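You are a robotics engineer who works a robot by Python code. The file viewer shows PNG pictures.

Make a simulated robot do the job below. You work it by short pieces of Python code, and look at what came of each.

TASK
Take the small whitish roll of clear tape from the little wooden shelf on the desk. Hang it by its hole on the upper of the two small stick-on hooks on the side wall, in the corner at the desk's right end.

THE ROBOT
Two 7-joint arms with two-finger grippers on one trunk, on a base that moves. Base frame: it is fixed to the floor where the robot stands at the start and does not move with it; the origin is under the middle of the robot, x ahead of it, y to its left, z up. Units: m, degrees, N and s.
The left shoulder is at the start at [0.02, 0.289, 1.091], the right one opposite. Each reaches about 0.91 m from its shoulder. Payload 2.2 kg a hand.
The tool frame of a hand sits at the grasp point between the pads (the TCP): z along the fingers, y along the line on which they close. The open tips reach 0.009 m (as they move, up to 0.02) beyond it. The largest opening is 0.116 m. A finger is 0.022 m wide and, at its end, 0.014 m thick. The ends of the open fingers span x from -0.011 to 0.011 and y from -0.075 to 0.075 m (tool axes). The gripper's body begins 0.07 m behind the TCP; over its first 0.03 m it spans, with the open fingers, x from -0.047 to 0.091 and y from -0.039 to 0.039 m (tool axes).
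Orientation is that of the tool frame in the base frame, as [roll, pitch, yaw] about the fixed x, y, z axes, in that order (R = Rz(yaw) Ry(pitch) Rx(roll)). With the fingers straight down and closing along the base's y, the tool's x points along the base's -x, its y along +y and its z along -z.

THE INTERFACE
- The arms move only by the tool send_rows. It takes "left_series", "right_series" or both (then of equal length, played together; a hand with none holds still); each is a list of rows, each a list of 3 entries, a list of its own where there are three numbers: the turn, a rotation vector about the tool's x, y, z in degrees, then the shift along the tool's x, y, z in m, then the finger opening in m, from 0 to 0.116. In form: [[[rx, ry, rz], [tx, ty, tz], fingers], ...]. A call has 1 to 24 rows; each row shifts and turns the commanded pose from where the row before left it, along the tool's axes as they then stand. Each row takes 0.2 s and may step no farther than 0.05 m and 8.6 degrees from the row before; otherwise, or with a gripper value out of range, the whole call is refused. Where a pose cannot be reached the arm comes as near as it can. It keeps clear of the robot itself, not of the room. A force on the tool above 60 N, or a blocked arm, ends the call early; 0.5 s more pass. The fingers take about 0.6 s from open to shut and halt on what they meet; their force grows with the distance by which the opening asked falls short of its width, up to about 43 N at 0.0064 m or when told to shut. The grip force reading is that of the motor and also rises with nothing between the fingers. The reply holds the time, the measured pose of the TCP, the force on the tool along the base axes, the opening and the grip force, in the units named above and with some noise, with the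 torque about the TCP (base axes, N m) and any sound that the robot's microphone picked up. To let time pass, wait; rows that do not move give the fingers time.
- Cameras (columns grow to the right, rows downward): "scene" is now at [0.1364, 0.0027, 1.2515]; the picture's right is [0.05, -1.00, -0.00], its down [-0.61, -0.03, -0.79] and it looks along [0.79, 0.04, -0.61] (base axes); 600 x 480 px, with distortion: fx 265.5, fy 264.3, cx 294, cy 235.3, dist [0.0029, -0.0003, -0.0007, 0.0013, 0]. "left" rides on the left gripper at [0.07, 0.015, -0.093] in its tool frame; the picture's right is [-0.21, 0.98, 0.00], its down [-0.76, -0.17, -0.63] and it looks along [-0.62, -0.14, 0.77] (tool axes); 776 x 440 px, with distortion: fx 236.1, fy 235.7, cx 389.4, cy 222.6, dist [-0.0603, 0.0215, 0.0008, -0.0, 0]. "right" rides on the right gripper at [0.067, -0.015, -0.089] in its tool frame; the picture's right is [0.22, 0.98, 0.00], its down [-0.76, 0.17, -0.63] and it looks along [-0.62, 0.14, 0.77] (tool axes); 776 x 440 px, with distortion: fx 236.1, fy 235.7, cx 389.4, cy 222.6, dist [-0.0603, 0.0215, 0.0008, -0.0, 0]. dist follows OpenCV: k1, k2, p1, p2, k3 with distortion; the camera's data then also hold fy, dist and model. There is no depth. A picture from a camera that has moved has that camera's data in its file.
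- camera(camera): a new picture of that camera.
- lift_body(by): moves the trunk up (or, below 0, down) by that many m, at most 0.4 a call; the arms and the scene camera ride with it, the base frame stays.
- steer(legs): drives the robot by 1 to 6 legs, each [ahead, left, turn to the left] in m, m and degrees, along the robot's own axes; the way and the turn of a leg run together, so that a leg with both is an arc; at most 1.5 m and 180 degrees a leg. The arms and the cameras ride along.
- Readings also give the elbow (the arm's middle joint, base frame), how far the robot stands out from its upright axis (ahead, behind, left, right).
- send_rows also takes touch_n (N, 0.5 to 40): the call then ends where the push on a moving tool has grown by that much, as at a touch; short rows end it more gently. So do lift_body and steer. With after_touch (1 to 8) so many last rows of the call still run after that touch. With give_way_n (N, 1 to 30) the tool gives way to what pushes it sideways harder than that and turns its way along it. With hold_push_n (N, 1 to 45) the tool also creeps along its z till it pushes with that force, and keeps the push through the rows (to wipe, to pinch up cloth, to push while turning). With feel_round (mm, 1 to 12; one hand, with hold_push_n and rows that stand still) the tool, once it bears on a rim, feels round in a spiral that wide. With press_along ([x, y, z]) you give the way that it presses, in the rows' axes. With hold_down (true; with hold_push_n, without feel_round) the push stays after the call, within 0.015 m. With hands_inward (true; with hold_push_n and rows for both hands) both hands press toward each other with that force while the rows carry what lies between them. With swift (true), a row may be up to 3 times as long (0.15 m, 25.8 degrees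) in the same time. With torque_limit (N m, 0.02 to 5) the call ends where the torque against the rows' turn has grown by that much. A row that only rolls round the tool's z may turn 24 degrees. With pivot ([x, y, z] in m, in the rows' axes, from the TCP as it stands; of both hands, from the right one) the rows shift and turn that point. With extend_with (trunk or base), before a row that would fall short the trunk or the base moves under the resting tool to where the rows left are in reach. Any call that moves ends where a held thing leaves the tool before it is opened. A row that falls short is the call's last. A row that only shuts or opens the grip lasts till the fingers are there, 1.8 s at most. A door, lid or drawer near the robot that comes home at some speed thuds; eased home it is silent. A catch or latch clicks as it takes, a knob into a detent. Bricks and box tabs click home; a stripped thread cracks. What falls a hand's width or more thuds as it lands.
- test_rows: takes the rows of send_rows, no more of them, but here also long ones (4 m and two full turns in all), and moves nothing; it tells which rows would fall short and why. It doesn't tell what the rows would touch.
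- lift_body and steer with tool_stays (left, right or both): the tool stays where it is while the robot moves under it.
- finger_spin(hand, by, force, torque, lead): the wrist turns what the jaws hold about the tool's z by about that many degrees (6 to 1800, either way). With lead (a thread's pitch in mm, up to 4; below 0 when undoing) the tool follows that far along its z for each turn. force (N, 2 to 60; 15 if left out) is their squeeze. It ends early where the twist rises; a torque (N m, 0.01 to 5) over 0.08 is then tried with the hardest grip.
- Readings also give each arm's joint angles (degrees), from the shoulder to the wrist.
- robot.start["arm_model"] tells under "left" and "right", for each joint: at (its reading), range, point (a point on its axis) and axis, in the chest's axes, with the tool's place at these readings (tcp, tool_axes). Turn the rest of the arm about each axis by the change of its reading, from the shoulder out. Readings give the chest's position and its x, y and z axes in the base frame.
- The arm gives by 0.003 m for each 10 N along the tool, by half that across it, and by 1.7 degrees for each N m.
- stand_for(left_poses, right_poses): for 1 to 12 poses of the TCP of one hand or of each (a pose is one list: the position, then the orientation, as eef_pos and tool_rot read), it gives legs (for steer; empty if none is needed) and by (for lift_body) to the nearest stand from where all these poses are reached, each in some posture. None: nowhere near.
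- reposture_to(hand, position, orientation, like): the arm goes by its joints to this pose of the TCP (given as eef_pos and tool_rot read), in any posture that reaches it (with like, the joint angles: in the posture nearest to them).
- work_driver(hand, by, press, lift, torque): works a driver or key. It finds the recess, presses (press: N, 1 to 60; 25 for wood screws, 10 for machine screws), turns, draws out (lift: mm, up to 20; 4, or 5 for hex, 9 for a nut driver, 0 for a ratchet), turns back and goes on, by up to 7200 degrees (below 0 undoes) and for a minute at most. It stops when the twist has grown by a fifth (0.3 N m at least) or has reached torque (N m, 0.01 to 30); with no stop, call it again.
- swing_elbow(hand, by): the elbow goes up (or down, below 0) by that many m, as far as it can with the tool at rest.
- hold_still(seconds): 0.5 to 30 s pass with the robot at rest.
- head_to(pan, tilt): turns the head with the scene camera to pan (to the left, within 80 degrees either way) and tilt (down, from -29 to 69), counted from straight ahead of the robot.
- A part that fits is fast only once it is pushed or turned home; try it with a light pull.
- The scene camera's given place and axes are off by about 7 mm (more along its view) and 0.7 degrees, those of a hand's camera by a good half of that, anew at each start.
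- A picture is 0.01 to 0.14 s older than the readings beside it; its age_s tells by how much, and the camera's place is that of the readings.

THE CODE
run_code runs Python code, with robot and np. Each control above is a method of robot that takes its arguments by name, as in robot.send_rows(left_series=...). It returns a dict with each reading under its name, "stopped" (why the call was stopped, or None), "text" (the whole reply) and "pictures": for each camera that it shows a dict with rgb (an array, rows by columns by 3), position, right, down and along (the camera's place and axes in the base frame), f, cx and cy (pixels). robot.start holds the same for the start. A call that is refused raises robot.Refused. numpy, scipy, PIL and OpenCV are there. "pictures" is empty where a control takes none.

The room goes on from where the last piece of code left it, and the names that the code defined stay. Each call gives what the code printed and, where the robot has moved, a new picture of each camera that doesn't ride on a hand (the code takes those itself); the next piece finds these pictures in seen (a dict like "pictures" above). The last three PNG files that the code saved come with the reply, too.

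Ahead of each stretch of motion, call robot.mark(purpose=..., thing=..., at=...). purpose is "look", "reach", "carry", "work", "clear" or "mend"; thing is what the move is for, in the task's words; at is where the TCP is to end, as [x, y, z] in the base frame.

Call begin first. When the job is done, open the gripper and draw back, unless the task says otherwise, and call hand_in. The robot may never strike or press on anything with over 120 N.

Request:
begin()

```text
The code runs in /workdir/runs/start0.
clock: 0.0
left_eef_pos: [0.5712, 0.1252, 0.9856]
left_tool_rot: [179.9, 0.0, 180.0]
left_contact_force: [0.0, 0.1, 0.0]
left_moment: [-0.02, 0.01, -0.02]
left_width: 0.1144
left_grasp_force: 0.1
left_joint angles: [138.6, -7.6, 16.8, 79.0, -6.4, -59.3, 20.8]
left_elbow: [0.2802, 0.2302, 1.3411]
right_eef_pos: [0.4233, -0.3454, 0.9732]
right_tool_rot: [179.8, 0.0, 180.0]
right_contact_force: [-0.8, 0.3, 0.3]
right_moment: [0.01, 0.0, 0.04]
right_width: 0.1142
right_grasp_force: 0.1
right_joint angles: [159.6, 19.6, 4.0, 118.3, -28.7, -45.0, 17.9]
right_elbow: [0.1673, -0.4087, 1.4015]
trunk travel left (down, up): [-0.234, 0.256]
robot x, y, heading: [0.0016, -0.0007, 0.0]
stands out: [0.625, 0.306, 0.351, 0.479]
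chest position: [0.0048, -0.0022, 1.0891]
chest axes: [[1.0, 0.0, -0.004], [0.0, 1.0, 0.0016], [0.004, -0.0016, 1.0]]
head pan, tilt: [2.9, 37.3]
at 0 s; pictures: scene
```

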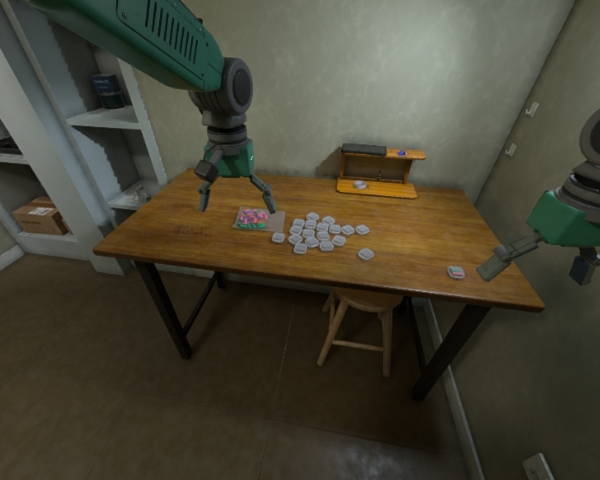

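```python
import numpy as np, cv2, json
from PIL import Image
print(robot.start.keys())
print(robot.start['arm_model'])
r=robot.camera(camera='scene')
print(r['text'])
p=r['pictures']['scene']
print({k:v for k,v in p.items() if k!='rgb'})
P0=p
def crop(p,box,s,name):
    im=Image.fromarray(p['rgb']).crop(box)
    im=im.resize((im.width*s,im.height*s),Image.BICUBIC); im.save(name)
crop(p,(320,130,440,210),8,'a.png')
crop(p,(480,80,570,180),8,'b.png')
crop(p,(0,0,600,480),2,'c.png')
```

```text
dict_keys(['stopped', 'text', 'clock', 'left_eef_pos', 'left_tool_rot', 'left_contact_force', 'left_moment', 'left_width', 'left_grasp_force', 'left_joint angles', 'left_elbow', 'right_eef_pos', 'right_tool_rot', 'right_contact_force', 'right_moment', 'right_width', 'right_grasp_force', 'right_joint angles', 'right_elbow', 'trunk travel left (down, up)', 'robot x, y, heading', 'stands out', 'chest position', 'chest axes', 'head pan, tilt', 'pictures', 'arm_model'])
{'left': {'at': [138.59, -7.6, 16.76, 79.01, -6.43, -59.27, 20.82], 'range': [[-66.0, 170.0], [-23.0, 147.0], [-147.0, 147.0], [2.0, 144.0], [-164.0, 164.0], [-115.0, 115.0], [-172.0, 172.0]], 'point': [[0.0156, 0.2173, 0.0008], [0.0156, 0.2903, 0.0006], [0.0869, 0.276, 0.0821], [0.275, 0.2336, 0.2517], [0.3776, 0.1983, 0.2243], [0.5621, 0.1282, 0.109], [0.5625, 0.1281, 0.054]], 'axis': [[0.0, -1.0, 0.0016], [-0.7526, 0.001, 0.6585], [-0.6527, 0.1311, -0.7462], [0.3005, 0.9489, -0.096], [-0.8072, 0.3066, 0.5044], [-0.3555, -0.9347, -0.0007], [-0.0074, 0.0021, 1.0]], 'slides': [False, False, False, False, False, False, False], 'tcp': [0.5636, 0.1278, -0.0986], 'tool_axes': [[-1.0, 0.0, -0.0074], [0.0, 1.0, -0.0021], [0.0074, -0.0021, -1.0]]}, 'right': {'at': [159.59, 19.61, 4.02, 118.27, -28.67, -44.98, 17.93], 'range': [[-66.0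, 170.0], [-23.0, 147.0], [-147.0, 147.0], [2.0, 144.0], [-164.0, 164.0], [-115.0, 115.0], [-172.0, 172.0]], 'point': [[0.0156, -0.2139, 0.0014], [0.0156, -0.2869, 0.0016], [0.0511, -0.3234, 0.0982], [0.1635, -0.4065, 0.3135], [0.2593, -0.3915, 0.2575], [0.4141, -0.3421, 0.097], [0.4146, -0.3423, 0.042]], 'axis': [[0.0, -1.0, 0.0016], [0.9386, -0.0005, -0.345], [0.325, -0.3342, 0.8847], [0.0497, 0.9402, 0.3369], [0.6778, 0.216, -0.7028], [0.3083, -0.9513, 0.005], [0.0078, -0.0028, -1.0]], 'slides': [False, False, False, False, False, False, False], 'tcp': [0.4158, -0.3427, -0.1106], 'tool_axes': [[-1.0, -0.0005, -0.0078], [-0.0005, 1.0, -0.0028], [0.0078, -0.0028, -1.0]]}}
taken
{'position': array([0.1364, 0.0027, 1.2515]), 'right': array([ 0.0508, -0.9987, -0.0018]), 'down': array([-0.6079, -0.0295, -0.7935]), 'along': array([ 0.7924,  0.0414, -0.6086]), 'f': 265.5, 'cx': 294.0, 'cy': 235.3, 'fy': 264.3, 'dist': array([ 0.0029, -0.0003, -0.0007,  0.0013,  0.    ]), 'model': 'radial', 'age_s': 0.1}
at 0 s; pictures: a.png, b.png, c.png
```

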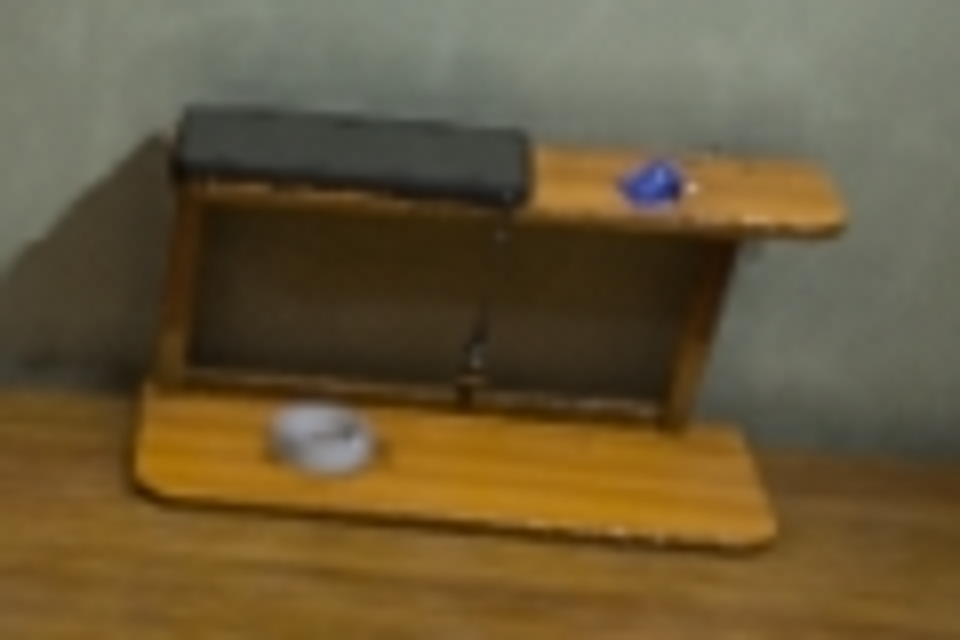

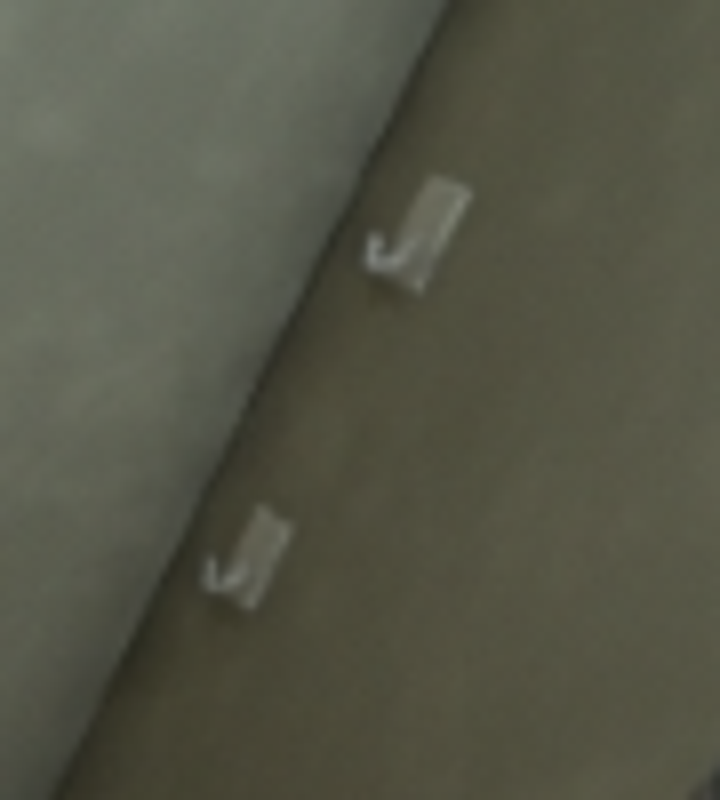

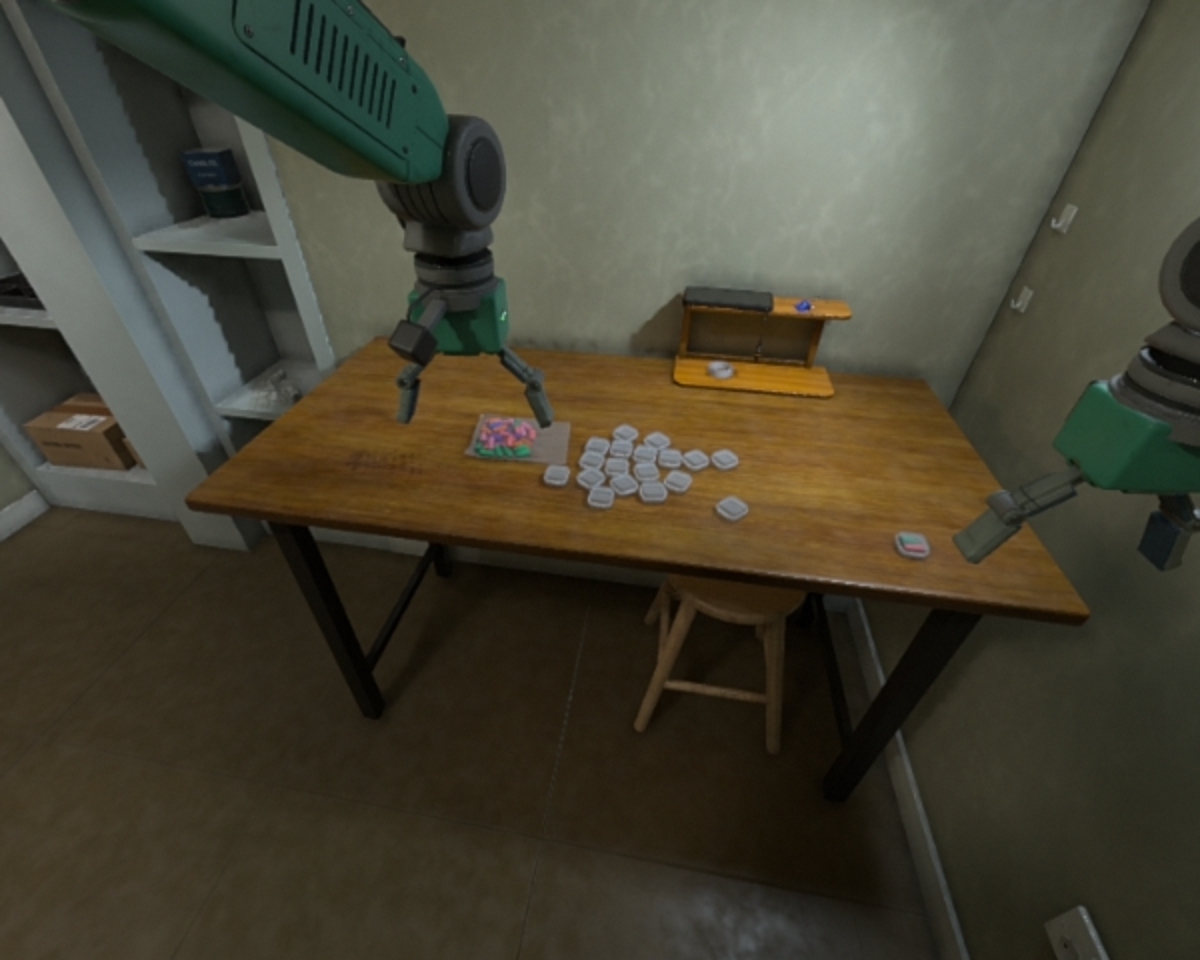

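```python
L0=robot.camera(camera='left')['pictures']['left']
R0=robot.camera(camera='right')['pictures']['right']
for p in (L0,R0): print({k:v for k,v in p.items() if k!='rgb'})
crop(L0,(0,0,776,440),2,'a.png');crop(R0,(0,0,776,440),2,'b.png')
```

```text
{'position': array([0.5006, 0.1401, 1.0799]), 'right': array([2.157e-01, 9.765e-01, 9.000e-04]), 'down': array([ 0.7565, -0.1676,  0.6322]), 'along': array([ 0.6174, -0.1357, -0.7749]), 'f': 236.1, 'cx': 389.4, 'cy': 222.6, 'fy': 235.7, 'dist': array([-0.0603,  0.0215,  0.0008, -0.    ,  0.    ]), 'model': 'radial', 'age_s': 0.102}
{'position': array([ 0.3574, -0.3606,  1.0643]), 'right': array([-2.149e-01,  9.766e-01,  1.000e-04]), 'down': array([0.7571, 0.1665, 0.6318]), 'along': array([ 0.617 ,  0.1358, -0.7752]), 'f': 236.1, 'cx': 389.4, 'cy': 222.6, 'fy': 235.7, 'dist': array([-0.0603,  0.0215,  0.0008, -0.    ,  0.    ]), 'model': 'radial', 'age_s': 0.114}
at 0 s; pictures: a.png, b.png
```

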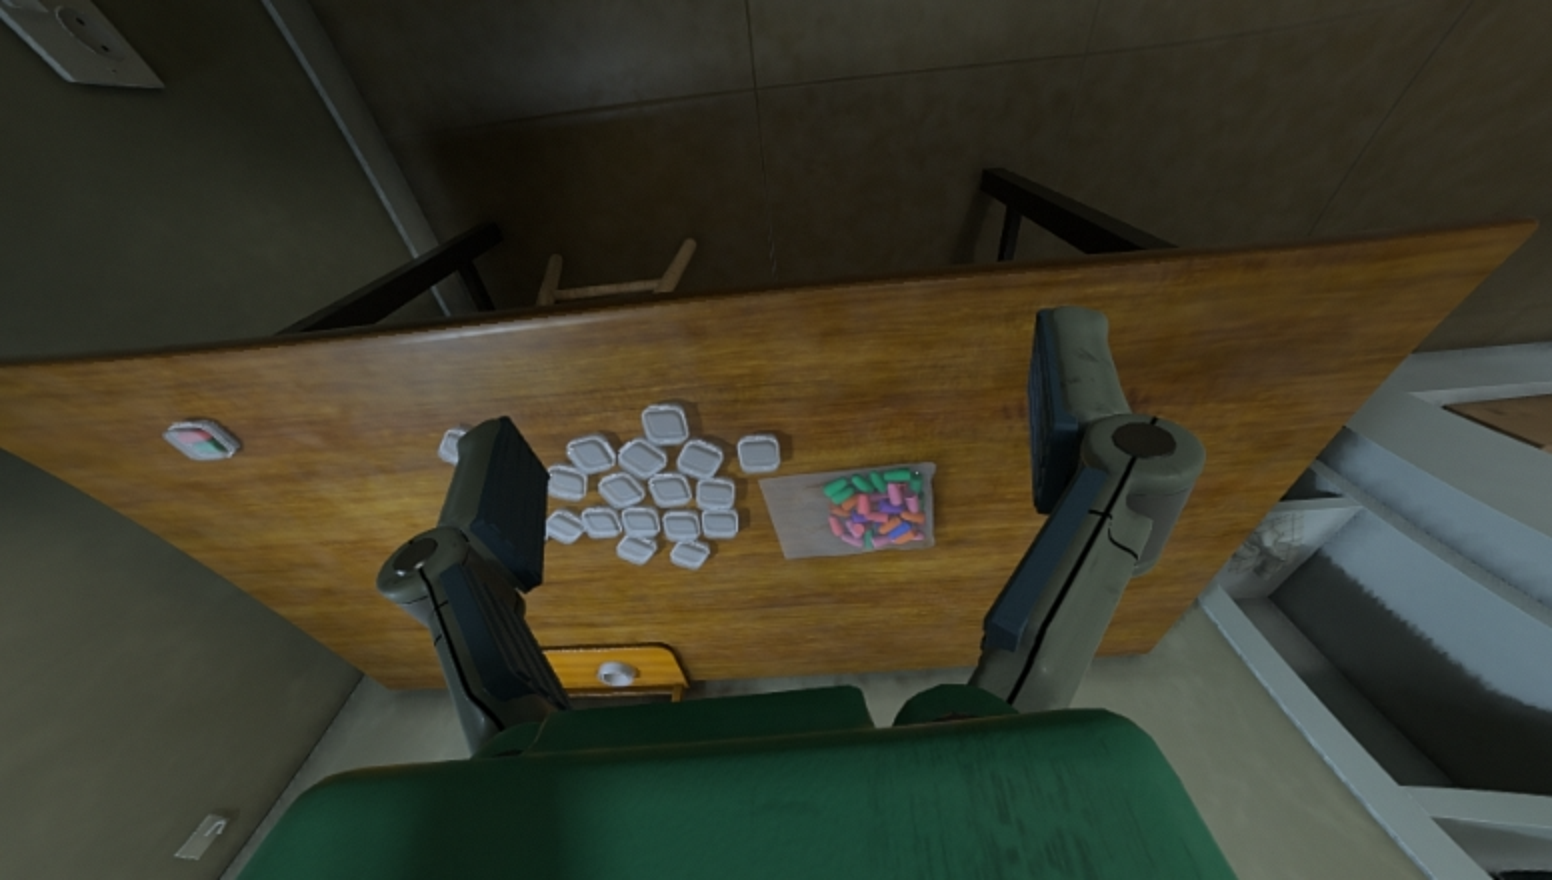

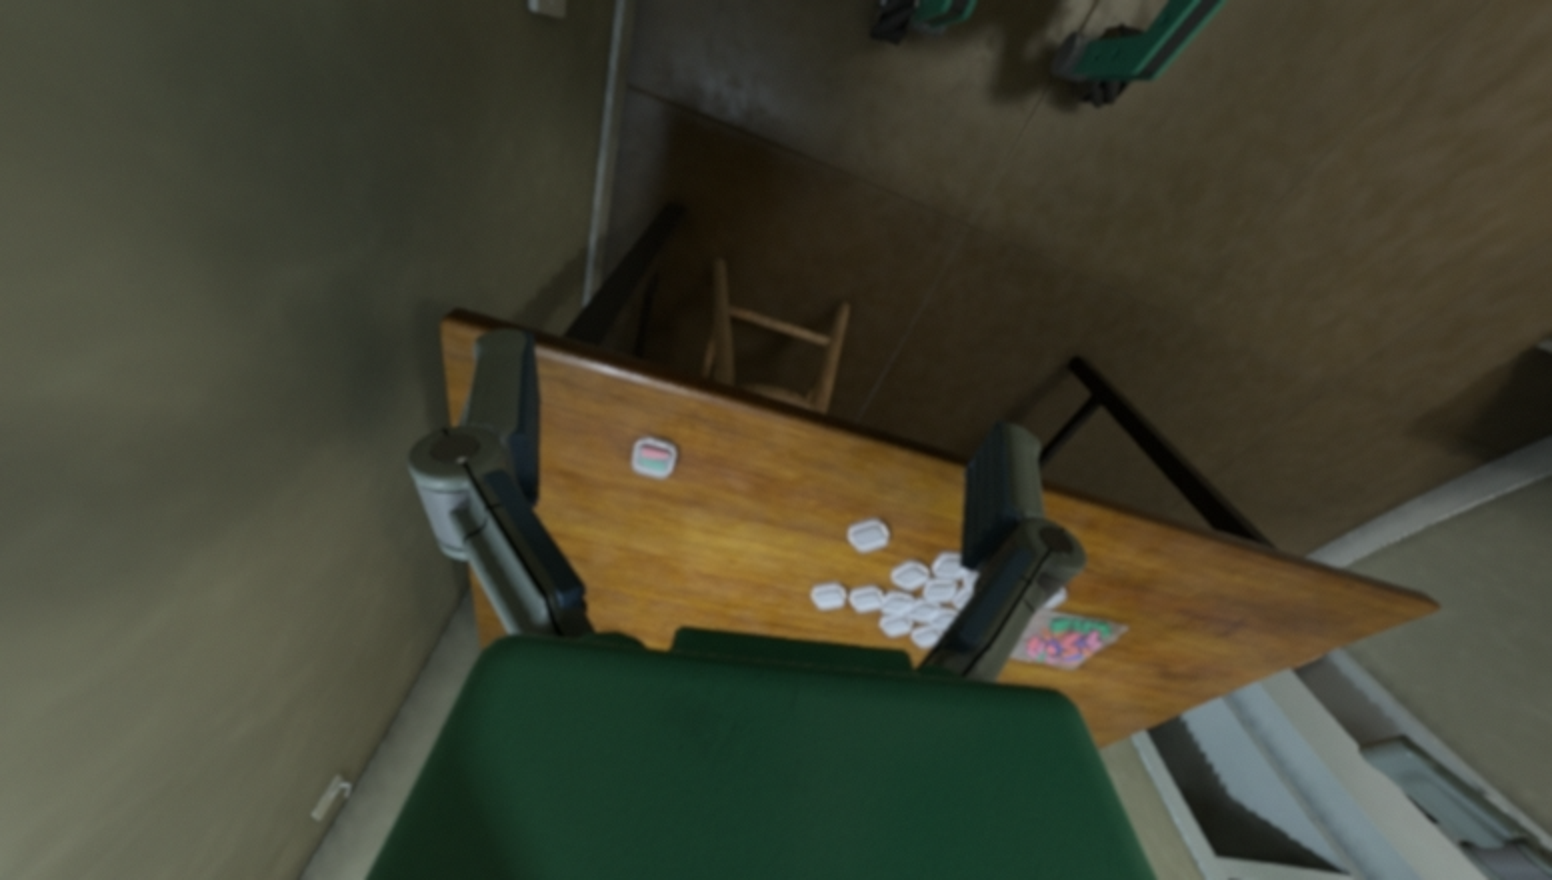

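```python
from scipy.spatial.transform import Rotation as Rot
def K(p): return np.array([[p['f'],0,p['cx']],[0,p['fy'],p['cy']],[0,0,1.]])
def Rc(p):
    M=np.array([p['right'],p['down'],p['along']]).T
    u,s,v=np.linalg.svd(M); return u@v
def ray(p,u,v):
    x=cv2.undistortPointsIter(np.array([[[u,v]]],float),K(p),np.array(p['dist'],float),None,None,(cv2.TERM_CRITERIA_COUNT|cv2.TERM_CRITERIA_EPS,100,1e-9))[0,0]
    d=Rc(p)@np.array([x[0],x[1],1]); return np.array(p['position'],float),d/np.linalg.norm(d)
def proj(p,X):
    X=np.atleast_2d(np.array(X,float)); Xc=(X-p['position'])@Rc(p)
    return cv2.projectPoints(Xc,np.zeros(3),np.zeros(3),K(p),np.array(p['dist'],float))[0][:,0]
def tri(*obs):
    A=np.zeros((3,3));b=np.zeros(3)
    for p,u,v in obs:
        o,d=ray(p,u,v);M=np.eye(3)-np.outer(d,d);A+=M;b+=M@o
    X=np.linalg.solve(A,b)
    return X,[np.round(proj(p,X)[0]-[u,v],1) for p,u,v in obs]
def onplane(p,u,v,ax,val):
    o,d=ray(p,u,v); return o+d*(val-o[ax])/d[ax]
def avg(cam,n=8):
    ps=[robot.camera(camera=cam)['pictures'][cam] for i in range(n)]
    p=dict(ps[-1]); p['rgb']=np.mean([q['rgb'] for q in ps],0).round().astype(np.uint8)
    for k in ('position','right','down','along'): p[k]=np.mean([q[k] for q in ps],0)
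    return p
from PIL import ImageDraw
def zoom(p,box,s,name,gain=1.0,pts=None,step=10,lines=None):
    a=np.clip(p['rgb'].astype(float)*gain,0,255).astype(np.uint8)
    im=Image.fromarray(a).crop(box); im=im.resize((im.width*s,im.height*s),Image.BICUBIC)
    d=ImageDraw.Draw(im)
    f=lambda u,v:((u-box[0]+.5)*s,(v-box[1]+.5)*s)
    for u in range(-(-box[0]//step)*step,box[2],step):
        x,_=f(u,0); d.line([(x,0),(x,6)],fill='yellow'); d.text((x+2,6),str(u),fill='yellow')
    for v in range(-(-box[1]//step)*step,box[3],step):
        _,y=f(0,v); d.line([(0,y),(6,y)],fill='yellow'); d.text((8,y-5),str(v),fill='yellow')
    if pts is not None:
        for u,v in pts:
            x,y=f(u,v); d.ellipse([x-1.5,y-1.5,x+1.5,y+1.5],fill='red')
    if lines is not None:
        for l in lines: d.line([f(u,v) for u,v in l],fill='red')
    im.save(name)
P0=avg('scene');L0=avg('left');R0=avg('right')
zoom(L0,(265,315,355,360),12,'a.png',1.3)
zoom(L0,(75,395,135,440),14,'b.png',1.8)
zoom(R0,(140,375,200,425),14,'c.png',1.5)
np.set_printoptions(precision=4,suppress=True)
print('tape',tri((P0,360,184.5),(L0,308,336.5)))
print('box',tri((P0,455.5,272),(L0,100.5,219.5),(R0,326.5,228.5)))
print('deskFL',tri((P0,93,249.5),(L0,769,111),(R0,720,301)))
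print('deskFR',tri((P0,544.5,307),(R0,221,159)))
print('deskBR',tri((P0,461.5,189.5),(L0,193,344)))
print('deskBL',tri((P0,189,168.5),(L0,575,326)))
print('hook low',tri((P0,511,149.5),(L0,101,418),(R0,165,399)))
```

```text
tape (array([ 1.0469, -0.1956,  0.8013]), [array([ 0. , -0.3]), array([ 0. , -0.4])])
box (array([ 0.6341, -0.3987,  0.7652]), [array([7.4, 0.6]), array([ 7. , -0.9]), array([5.7, 2.5])])
deskFL (array([0.7105, 0.6446, 0.7204]), [array([-0.3,  3.2]), array([-8.3,  6.6]), array([4.8, 2.4])])
deskFR (array([ 0.5754, -0.5945,  0.7073]), [array([2.4, 2.2]), array([2. , 3.7])])
deskBR (array([ 1.0546, -0.5709,  0.787 ]), [array([ 0.1, -0.7]), array([ 0.2, -0.9])])
deskBL (array([1.5779, 0.6939, 0.6177]), [array([ 0. , -0.1]), array([-0. , -0.1])])
hook low (array([ 1.0536, -0.6928,  0.9353]), [array([5.5, 0.3]), array([ 7.2, -6.3]), array([2.6, 6.2])])
at 0 s; pictures: a.png, b.png, c.png
```

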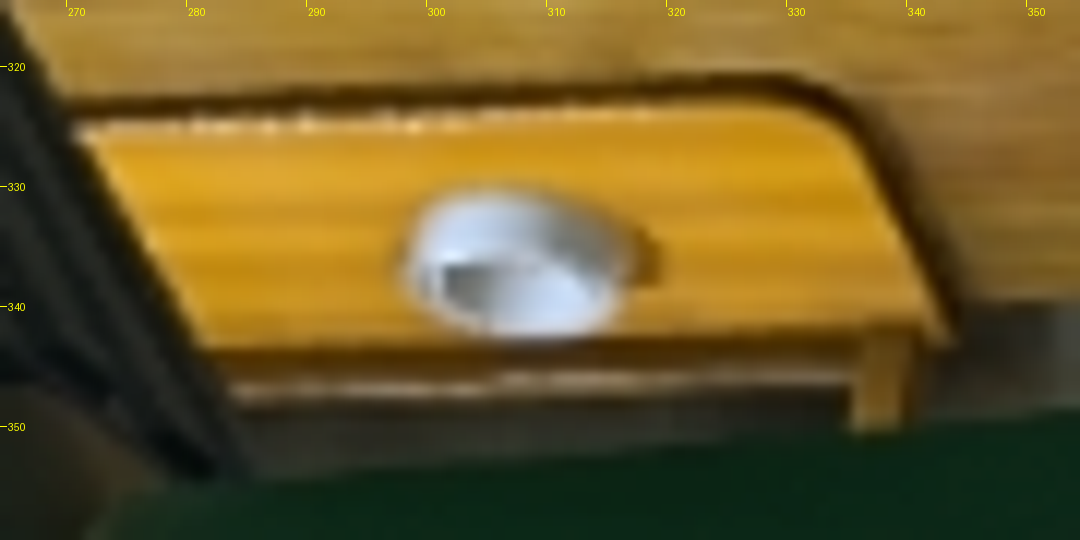

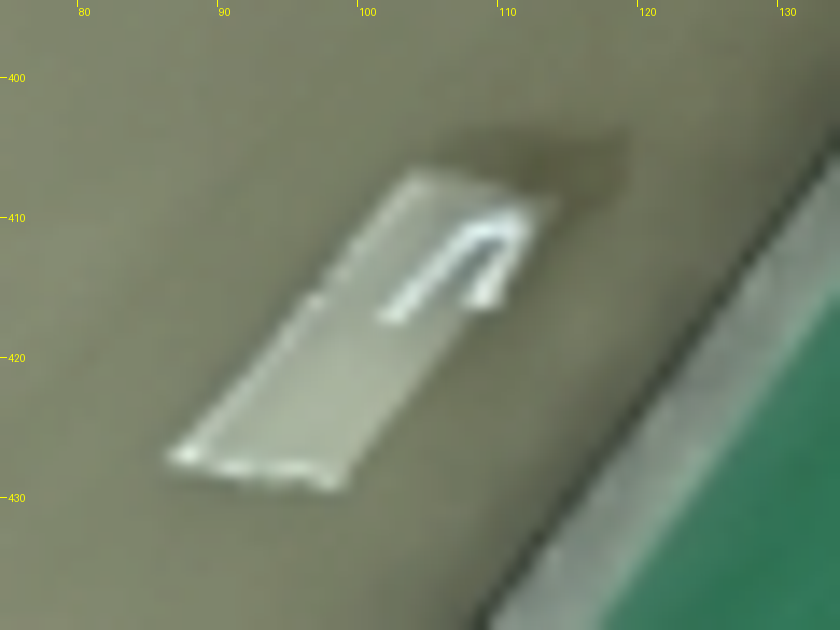

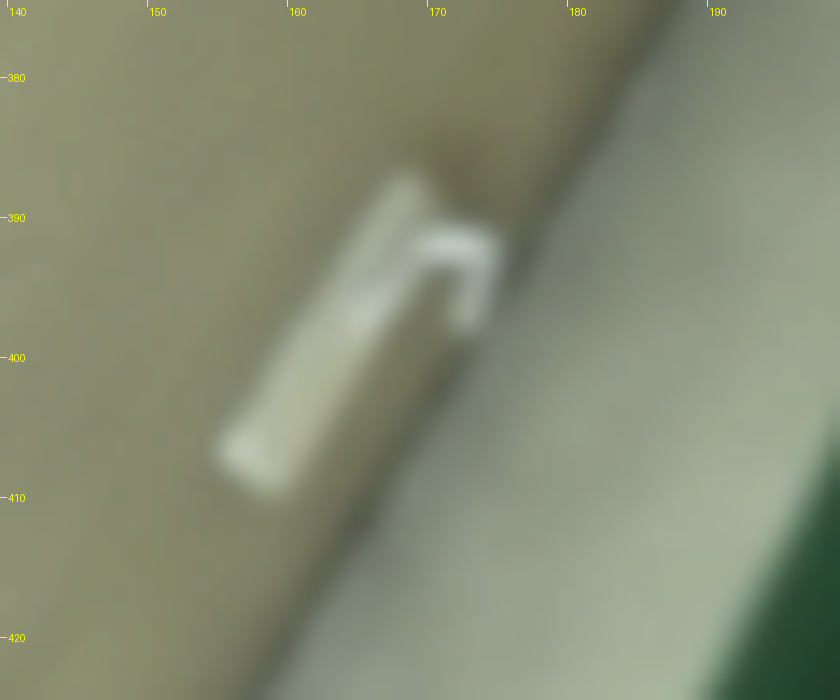

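```python
zoom(P0,(220,195,480,290),6,'a.png',1.3)
zoom(L0,(200,185,480,295),6,'b.png',1.3)
zoom(R0,(300,205,580,345),6,'c.png',1.2)
```

```text
at 0 s; pictures: a.png, b.png, c.png
```

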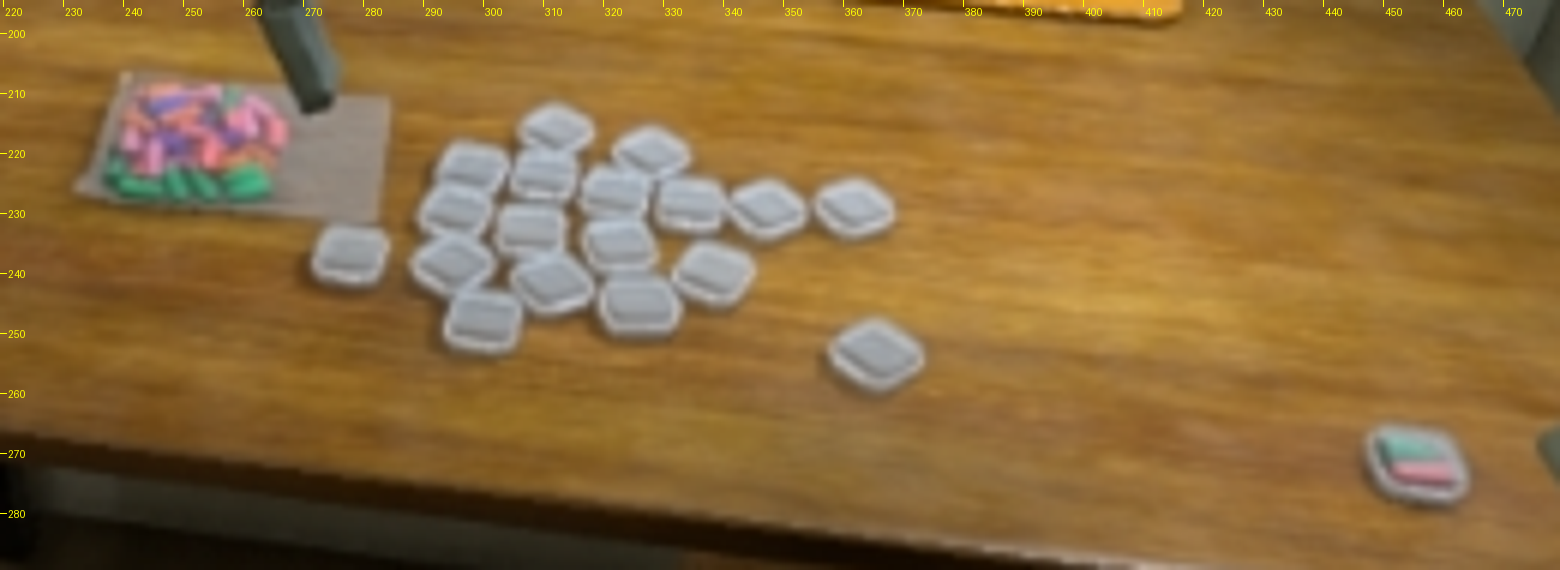

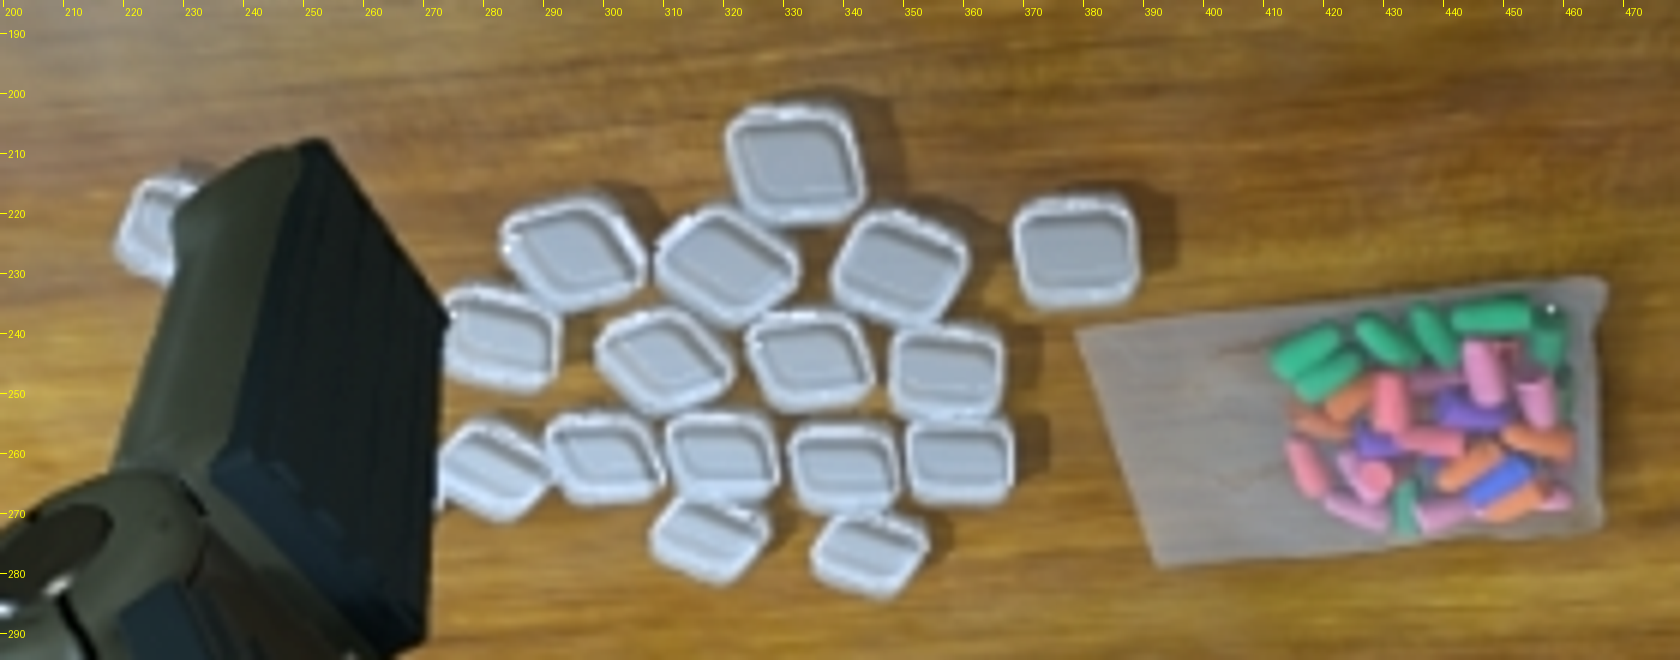

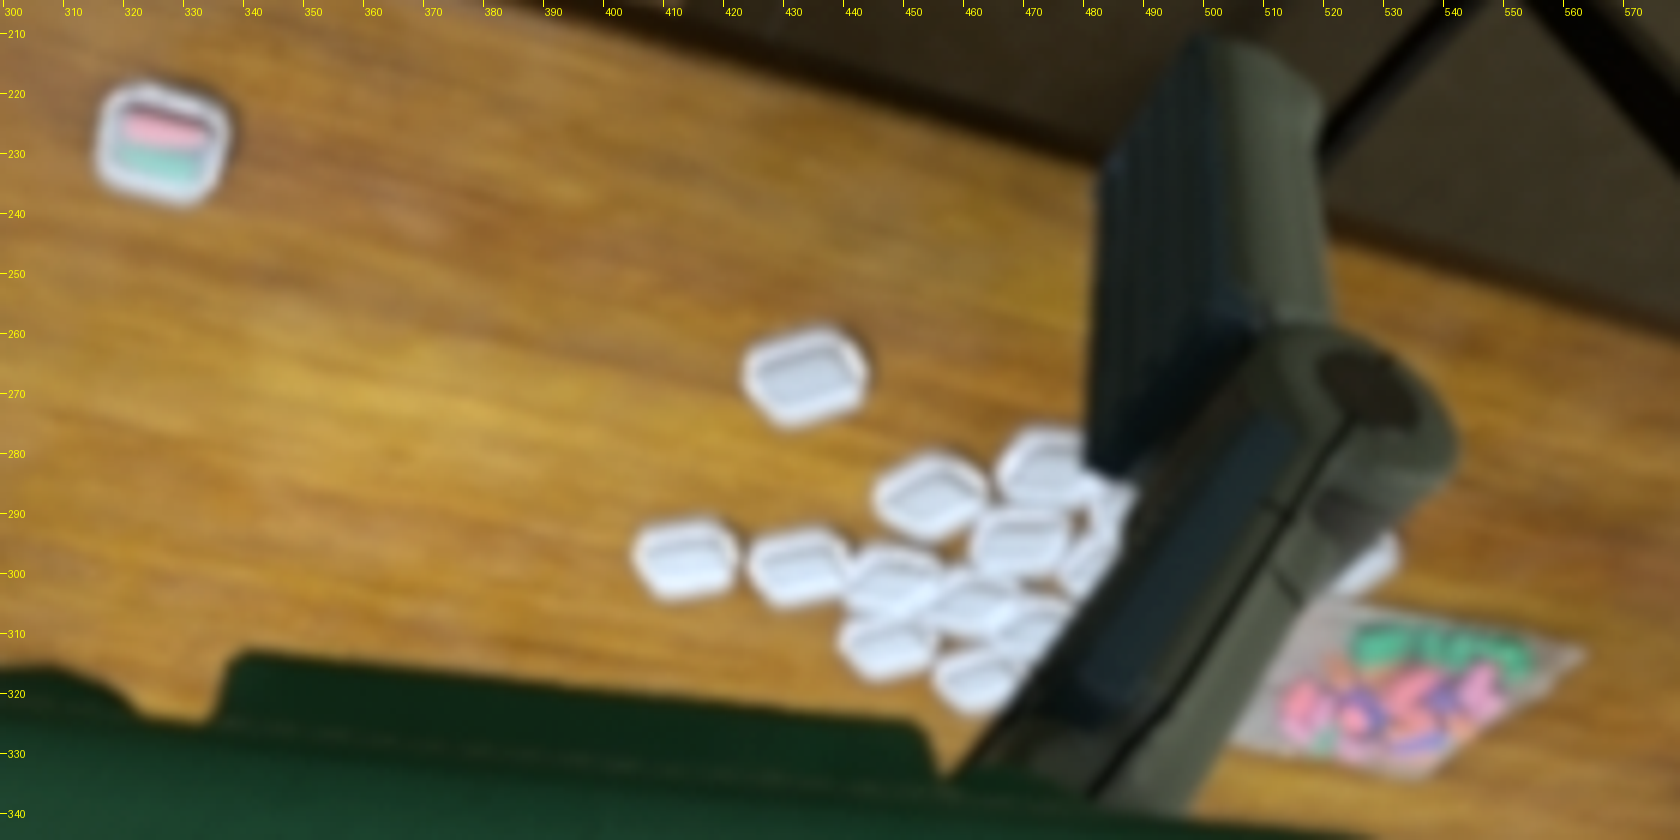

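```python
def multi(items,name,h=15,s=12,gain=1.5,cols=4):
    ims=[]
    for p,u,v in items:
        zoom(p,(int(u)-h,int(v)-h,int(u)+h,int(v)+h),s,'/tmp/t.jpg',gain,step=5,pts=[(u,v)]); ims.append(Image.open('/tmp/t.jpg').copy())
    w=2*h*s; o=Image.new('RGB',(w*min(cols,len(ims)),w*(-(-len(ims)//cols))))
    for i,im in enumerate(ims): o.paste(im,(w*(i%cols),w*(i//cols)))
    o.save(name)
multi([(P0,93,249.5),(L0,769,111),(R0,720,301),(P0,544.5,307),(R0,221,159),(P0,461.5,189.5),(L0,193,344),(P0,189,168.5),(L0,575,326),(P0,511,149.5),(P0,532,109),(L0,100.5,219.5)],'d.png')
```

```text
at 0 s; pictures: d.png
```

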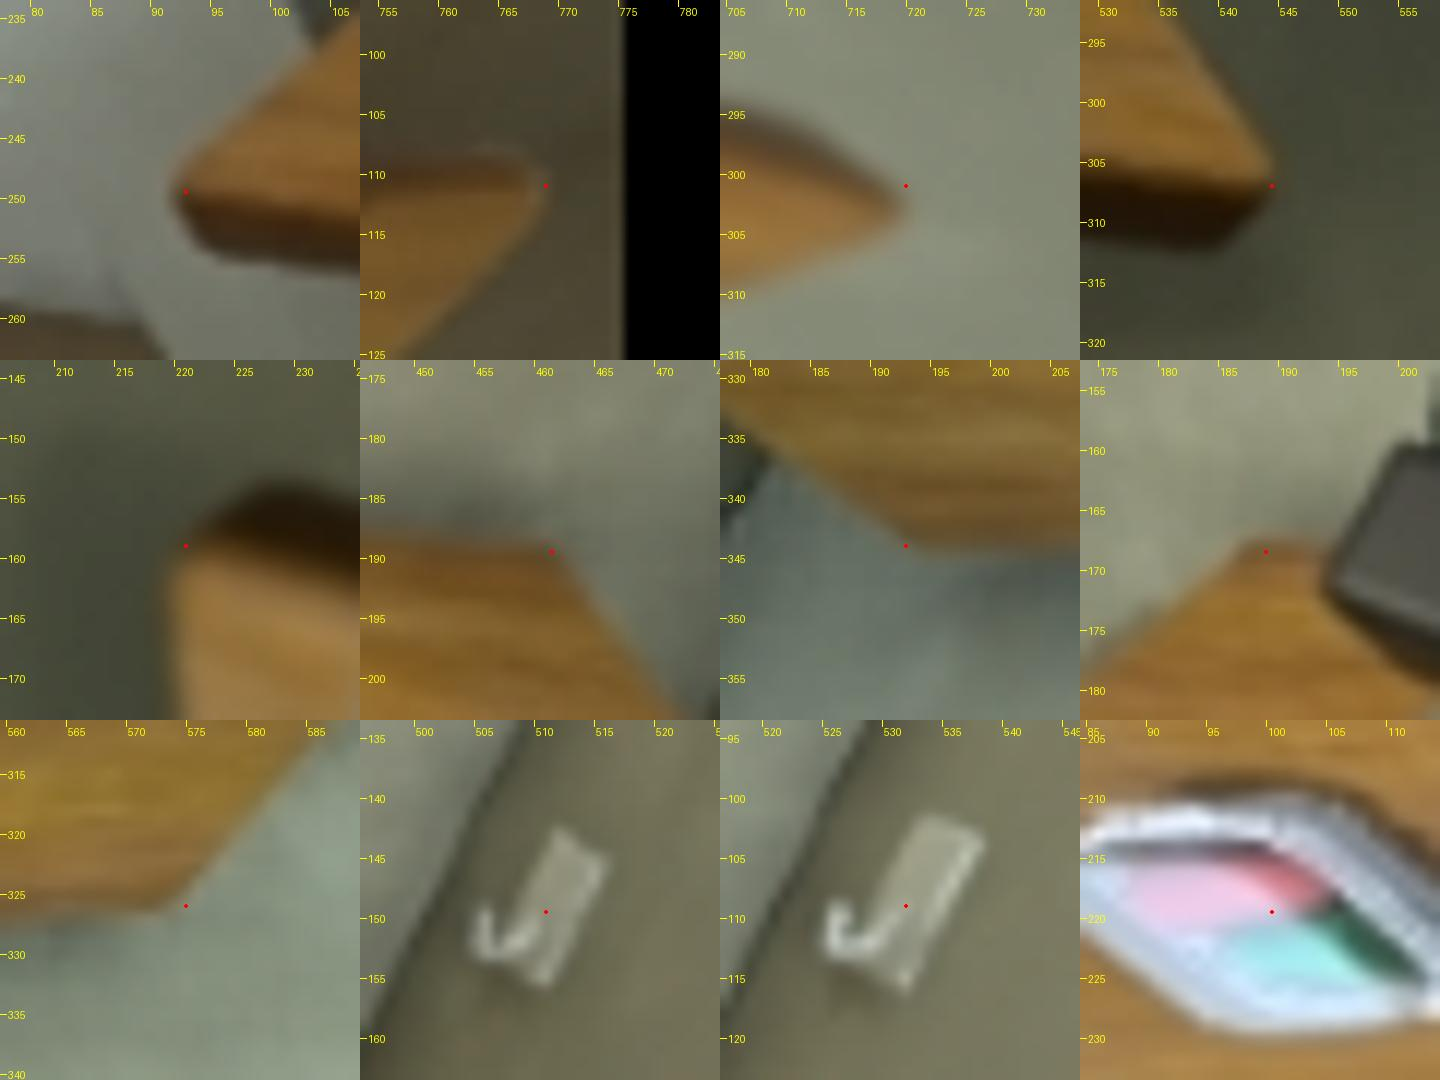

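```python
from scipy.optimize import least_squares
def zz(b,s): return lambda x,y:(b[0]+x/s-.5,b[1]+y/s-.5)
a=zz((220,195),6);b=zz((200,185),6);c=zz((300,205),6)
pics={'P0':P0,'L0':L0,'R0':R0}
OBS={
'bx0':{'P0':a(1417,464),'L0':(100.3,219.7),'R0':c(163,145)},
'bx1':{'P0':a(876,355),'R0':c(805,378)},
'bx2':{'P0':a(856,209),'R0':c(686,560)},
'bx3':{'P0':a(769,210),'R0':c(802,568),'L0':b(494,469)},
'bx4':{'P0':a(714,274),'R0':c(931,497),'L0':b(500,338)},
'bx5':{'P0':a(652,154),'R0':c(889,648),'L0':b(711,538)},
'bx6':{'P0':a(556,130),'R0':c(980,680),'L0':b(870,551)},
'bx7':{'P0':a(350,256),'L0':b(1076,252)},
'bx8':{'P0':a(483,319),'L0':b(795,163)},
'bx9':{'P0':a(640,305),'L0':b(573,252)},
'bag1':{'P0':a(75,190),'L0':b(1607,281),'R0':c(1588,653)},
'bag2':{'P0':a(390,98),'L0':b(1158,566)},
'dFL':{'P0':(92,249),'L0':(769,111),'R0':(720,302.5)},
'dFR':{'P0':(545,307),'R0':(219.7,159.5)},
'dBR':{'P0':(461.5,189),'L0':(193.5,344.8)},
'dBL':{'P0':(188,167.5),'L0':(574.5,326)},
'hltip':{'P0':(506,149.3),'L0':(109,416),'R0':(172.8,397.8)},
'hlTN':{'P0':(516,145),'L0':(87,427),'R0':(155.3,407)},
'hlBN':{'P0':(511,155.7),'L0':(104,407),'R0':(168.5,387)},
'tape':{'P0':(359.7,184.3),'L0':(307.4,336.3)},
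}
def corr(p,x):
    q=dict(p);R=Rc(p);q['position']=p['position']+R@x[:3];R2=R@Rot.from_rotvec(x[3:6]).as_matrix()
    q['right'],q['down'],q['along']=R2.T;return q
def BA(OBS,pics,level=(),verbose=True,sig=0.7):
    names=list(OBS);X0=np.array([tri(*[(pics[k],*uv) for k,uv in OBS[n].items()])[0] for n in names])
    ci={'P':0,'L':1,'R':2}
    pr=np.r_[[.005,.005,.008],np.radians([.6]*3),np.tile(np.r_[[.003,.003,.004],np.radians([.35]*3)],2)]
    def f(x):
        C=x[:18].reshape(3,6);X=x[18:].reshape(-1,3);q={k:corr(p,C[ci[k[0]]]) for k,p in pics.items()}
        r=[x[:18]/pr]
        for n,Xi in zip(names,X):
            for k,uv in OBS[n].items(): r.append((proj(q[k],Xi)[0]-uv)/sig)
        for g in level:
            z=X[[names.index(n) for n in g],2];r.append((z-z.mean())/.002)
        return np.concatenate(r)
    s=least_squares(f,np.r_[np.zeros(18),X0.ravel()],x_scale=.01)
    C=s.x[:18].reshape(3,6);X=dict(zip(names,s.x[18:].reshape(-1,3)))
    if verbose:
        print(s.cost);print(C[:,:3]*1000,np.degrees(C[:,3:]))
        for n in names: print(n,X[n],{k:np.round(proj(corr(pics[k],C[ci[k[0]]]),X[n])[0]-uv,1).tolist() for k,uv in OBS[n].items()})
    return C,X
C,X=BA(OBS,pics,[['bx%d'%i for i in range(10)],['dFL','dFR','dBR','dBL']])
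```

```text
14.498730932563836
[[ 8.4242 -2.1513 -3.5584]
 [ 1.4489  0.3754 10.8651]
 [ 3.4339 -0.8004 -9.3772]] [[-0.4896  0.5116 -0.1439]
 [ 0.145   0.353   0.0372]
 [-0.4126  0.365  -0.0589]]
bx0 [ 0.6408 -0.4057  0.7569] {'P0': [-0.1, -0.1], 'L0': [-0.0, -0.0], 'R0': [-0.1, -0.1]}
bx1 [ 0.7012 -0.1844  0.7565] {'P0': [0.1, -0.2], 'R0': [0.1, -0.1]}
bx2 [ 0.8165 -0.1929  0.7567] {'P0': [0.1, -0.2], 'R0': [0.1, -0.1]}
bx3 [ 0.8126 -0.1462  0.7568] {'P0': [-0.2, -0.1], 'R0': [-0.1, -0.1], 'L0': [-0.1, -0.0]}
bx4 [ 0.7576 -0.1139  0.7567] {'P0': [0.2, -0.1], 'R0': [0.0, 0.0], 'L0': [0.0, -0.1]}
bx5 [ 0.8623 -0.0887  0.7569] {'P0': [0.0, -0.3], 'R0': [0.1, -0.3], 'L0': [0.0, 0.1]}
bx6 [ 0.882  -0.0368  0.7564] {'P0': [0.2, 0.0], 'R0': [0.2, -0.1], 'L0': [0.0, 0.2]}
bx7 [0.7623 0.068  0.7569] {'P0': [0.2, -0.2], 'L0': [0.1, -0.1]}
bx8 [ 0.7144 -0.0001  0.7573] {'P0': [0.2, 0.3], 'L0': [0.1, 0.1]}
bx9 [ 0.7306 -0.0756  0.7569] {'P0': [0.1, -0.0], 'L0': [0.0, -0.0]}
bag1 [0.8042 0.2182 0.7608] {'P0': [-0.1, 0.1], 'L0': [-0.0, 0.1], 'R0': [-0.0, 0.1]}
bag2 [0.9168 0.06   0.7523] {'P0': [0.0, -0.0], 'L0': [0.0, -0.0]}
dFL [0.69   0.6041 0.7464] {'P0': [-0.2, 0.1], 'L0': [-0.1, -0.1], 'R0': [0.0, 0.4]}
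dFR [ 0.5466 -0.5722  0.7466] {'P0': [0.0, -0.4], 'R0': [0.0, -0.2]}
dBR [ 1.1244 -0.6385  0.7472] {'P0': [0.2, -0.0], 'L0': [0.2, -0.1]}
dBL [1.2677 0.5334 0.7468] {'P0': [-0.4, 0.2], 'L0': [-0.2, 0.2]}
hltip [ 1.078  -0.6987  0.9264] {'P0': [0.1, 0.2], 'L0': [0.0, -0.1], 'R0': [0.0, 0.2]}
hlTN [ 1.0636 -0.7143  0.9454] {'P0': [0.2, 0.6], 'L0': [0.1, 0.3], 'R0': [0.1, 0.1]}
hlBN [ 1.0611 -0.7123  0.9111] {'P0': [-0.1, 0.0], 'L0': [-0.0, -0.3], 'R0': [-0.1, 0.3]}
tape [ 1.11   -0.2273  0.7632] {'P0': [-0.0, 0.3], 'L0': [0.0, 0.2]}
at 0 s; pictures: none, as the robot has not moved
```

```python
th=np.radians(-6.8);RW=Rot.from_euler('z',th).as_matrix()
W=lambda X:np.array(X)@RW   # base->room
B=lambda w:RW@np.array(w)
Pc,Lc,Rr=corr(P0,C[0]),corr(L0,C[1]),corr(R0,C[2])
def onW(p,u,v,ax,val):
    o,d=ray(p,u,v);o=W(o);d=W(d);return o+d*(val-o[ax])/d[ax]
for n in ['dFL','dFR','dBR','dBL','hltip','hlTN','hlBN','tape','bx0','bx2','bx5']: print(n,W(X[n]))
vw=W(X['hlTN'])[1];vt=W(X['hltip'])[1]
print('upper tip',onW(Pc,526.5,109,1,vt),'bend',onW(Pc,526,112.5,1,vt-.003))
for uv in [(533.5,101.3),(538.5,103),(532,116.3)]: print(onW(Pc,*uv,1,vw))
for uv in [(87,427),(98.5,429.5),(104,407),(114,409),(102,417),(108,411)]: print('low',onW(Lc,*uv,1,vw))
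print('corner',onW(Pc,528.5,94,1,vw-.002),onW(Pc,496,159,1,vw-.002),onW(Lc,109,439,1,vw-.002))
s=zz((320,130),8)
for uv in [(135,490),(778,545),(745,428),(150,385),(170,385),(678,430)]: print('board',onW(Pc,*s(*uv),2,.757))
zoom(P0,(330,135,435,205),14,'a.png',1.5)
zoom(P0,(300,280,520,480),5,'b.png',2.2)
```

```text
dFL [0.6136 0.6816 0.7464]
dFR [ 0.6105 -0.5034  0.7466]
dBR [ 1.1921 -0.5009  0.7472]
dBL [1.1956 0.6798 0.7468]
hltip [ 1.1532 -0.5661  0.9264]
hlTN [ 1.1407 -0.5833  0.9454]
hlBN [ 1.1379 -0.5816  0.9111]
tape [ 1.1291 -0.0943  0.7632]
bx0 [ 0.6843 -0.327   0.7569]
bx2 [ 0.8336 -0.0948  0.7567]
bx5 [0.8667 0.014  0.7569]
upper tip [ 1.1545 -0.5661  1.0559] bend [ 1.1534 -0.5691  1.0459]
[ 1.1697 -0.5833  1.0757]
[ 1.1418 -0.5833  1.0763]
[ 1.1393 -0.5833  1.0386]
low [ 1.1399 -0.5833  0.945 ]
low [ 1.1692 -0.5833  0.9463]
low [ 1.14   -0.5833  0.9112]
low [ 1.1668 -0.5833  0.9106]
low [ 1.1541 -0.5833  0.927 ]
low [ 1.1565 -0.5833  0.9159]
corner [ 1.2174 -0.5853  1.0883] [ 1.2187 -0.5853  0.8678] [ 1.2132 -0.5853  0.958 ]
board [ 1.0728 -0.0046  0.757 ]
board [ 1.0703 -0.303   0.757 ]
board [ 1.1928 -0.3097  0.757 ]
board [ 1.1908 -0.0078  0.757 ]
board [ 1.1926 -0.0183  0.757 ]
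board [ 1.1846 -0.2755  0.757 ]
at 0 s; pictures: a.png, b.png
```

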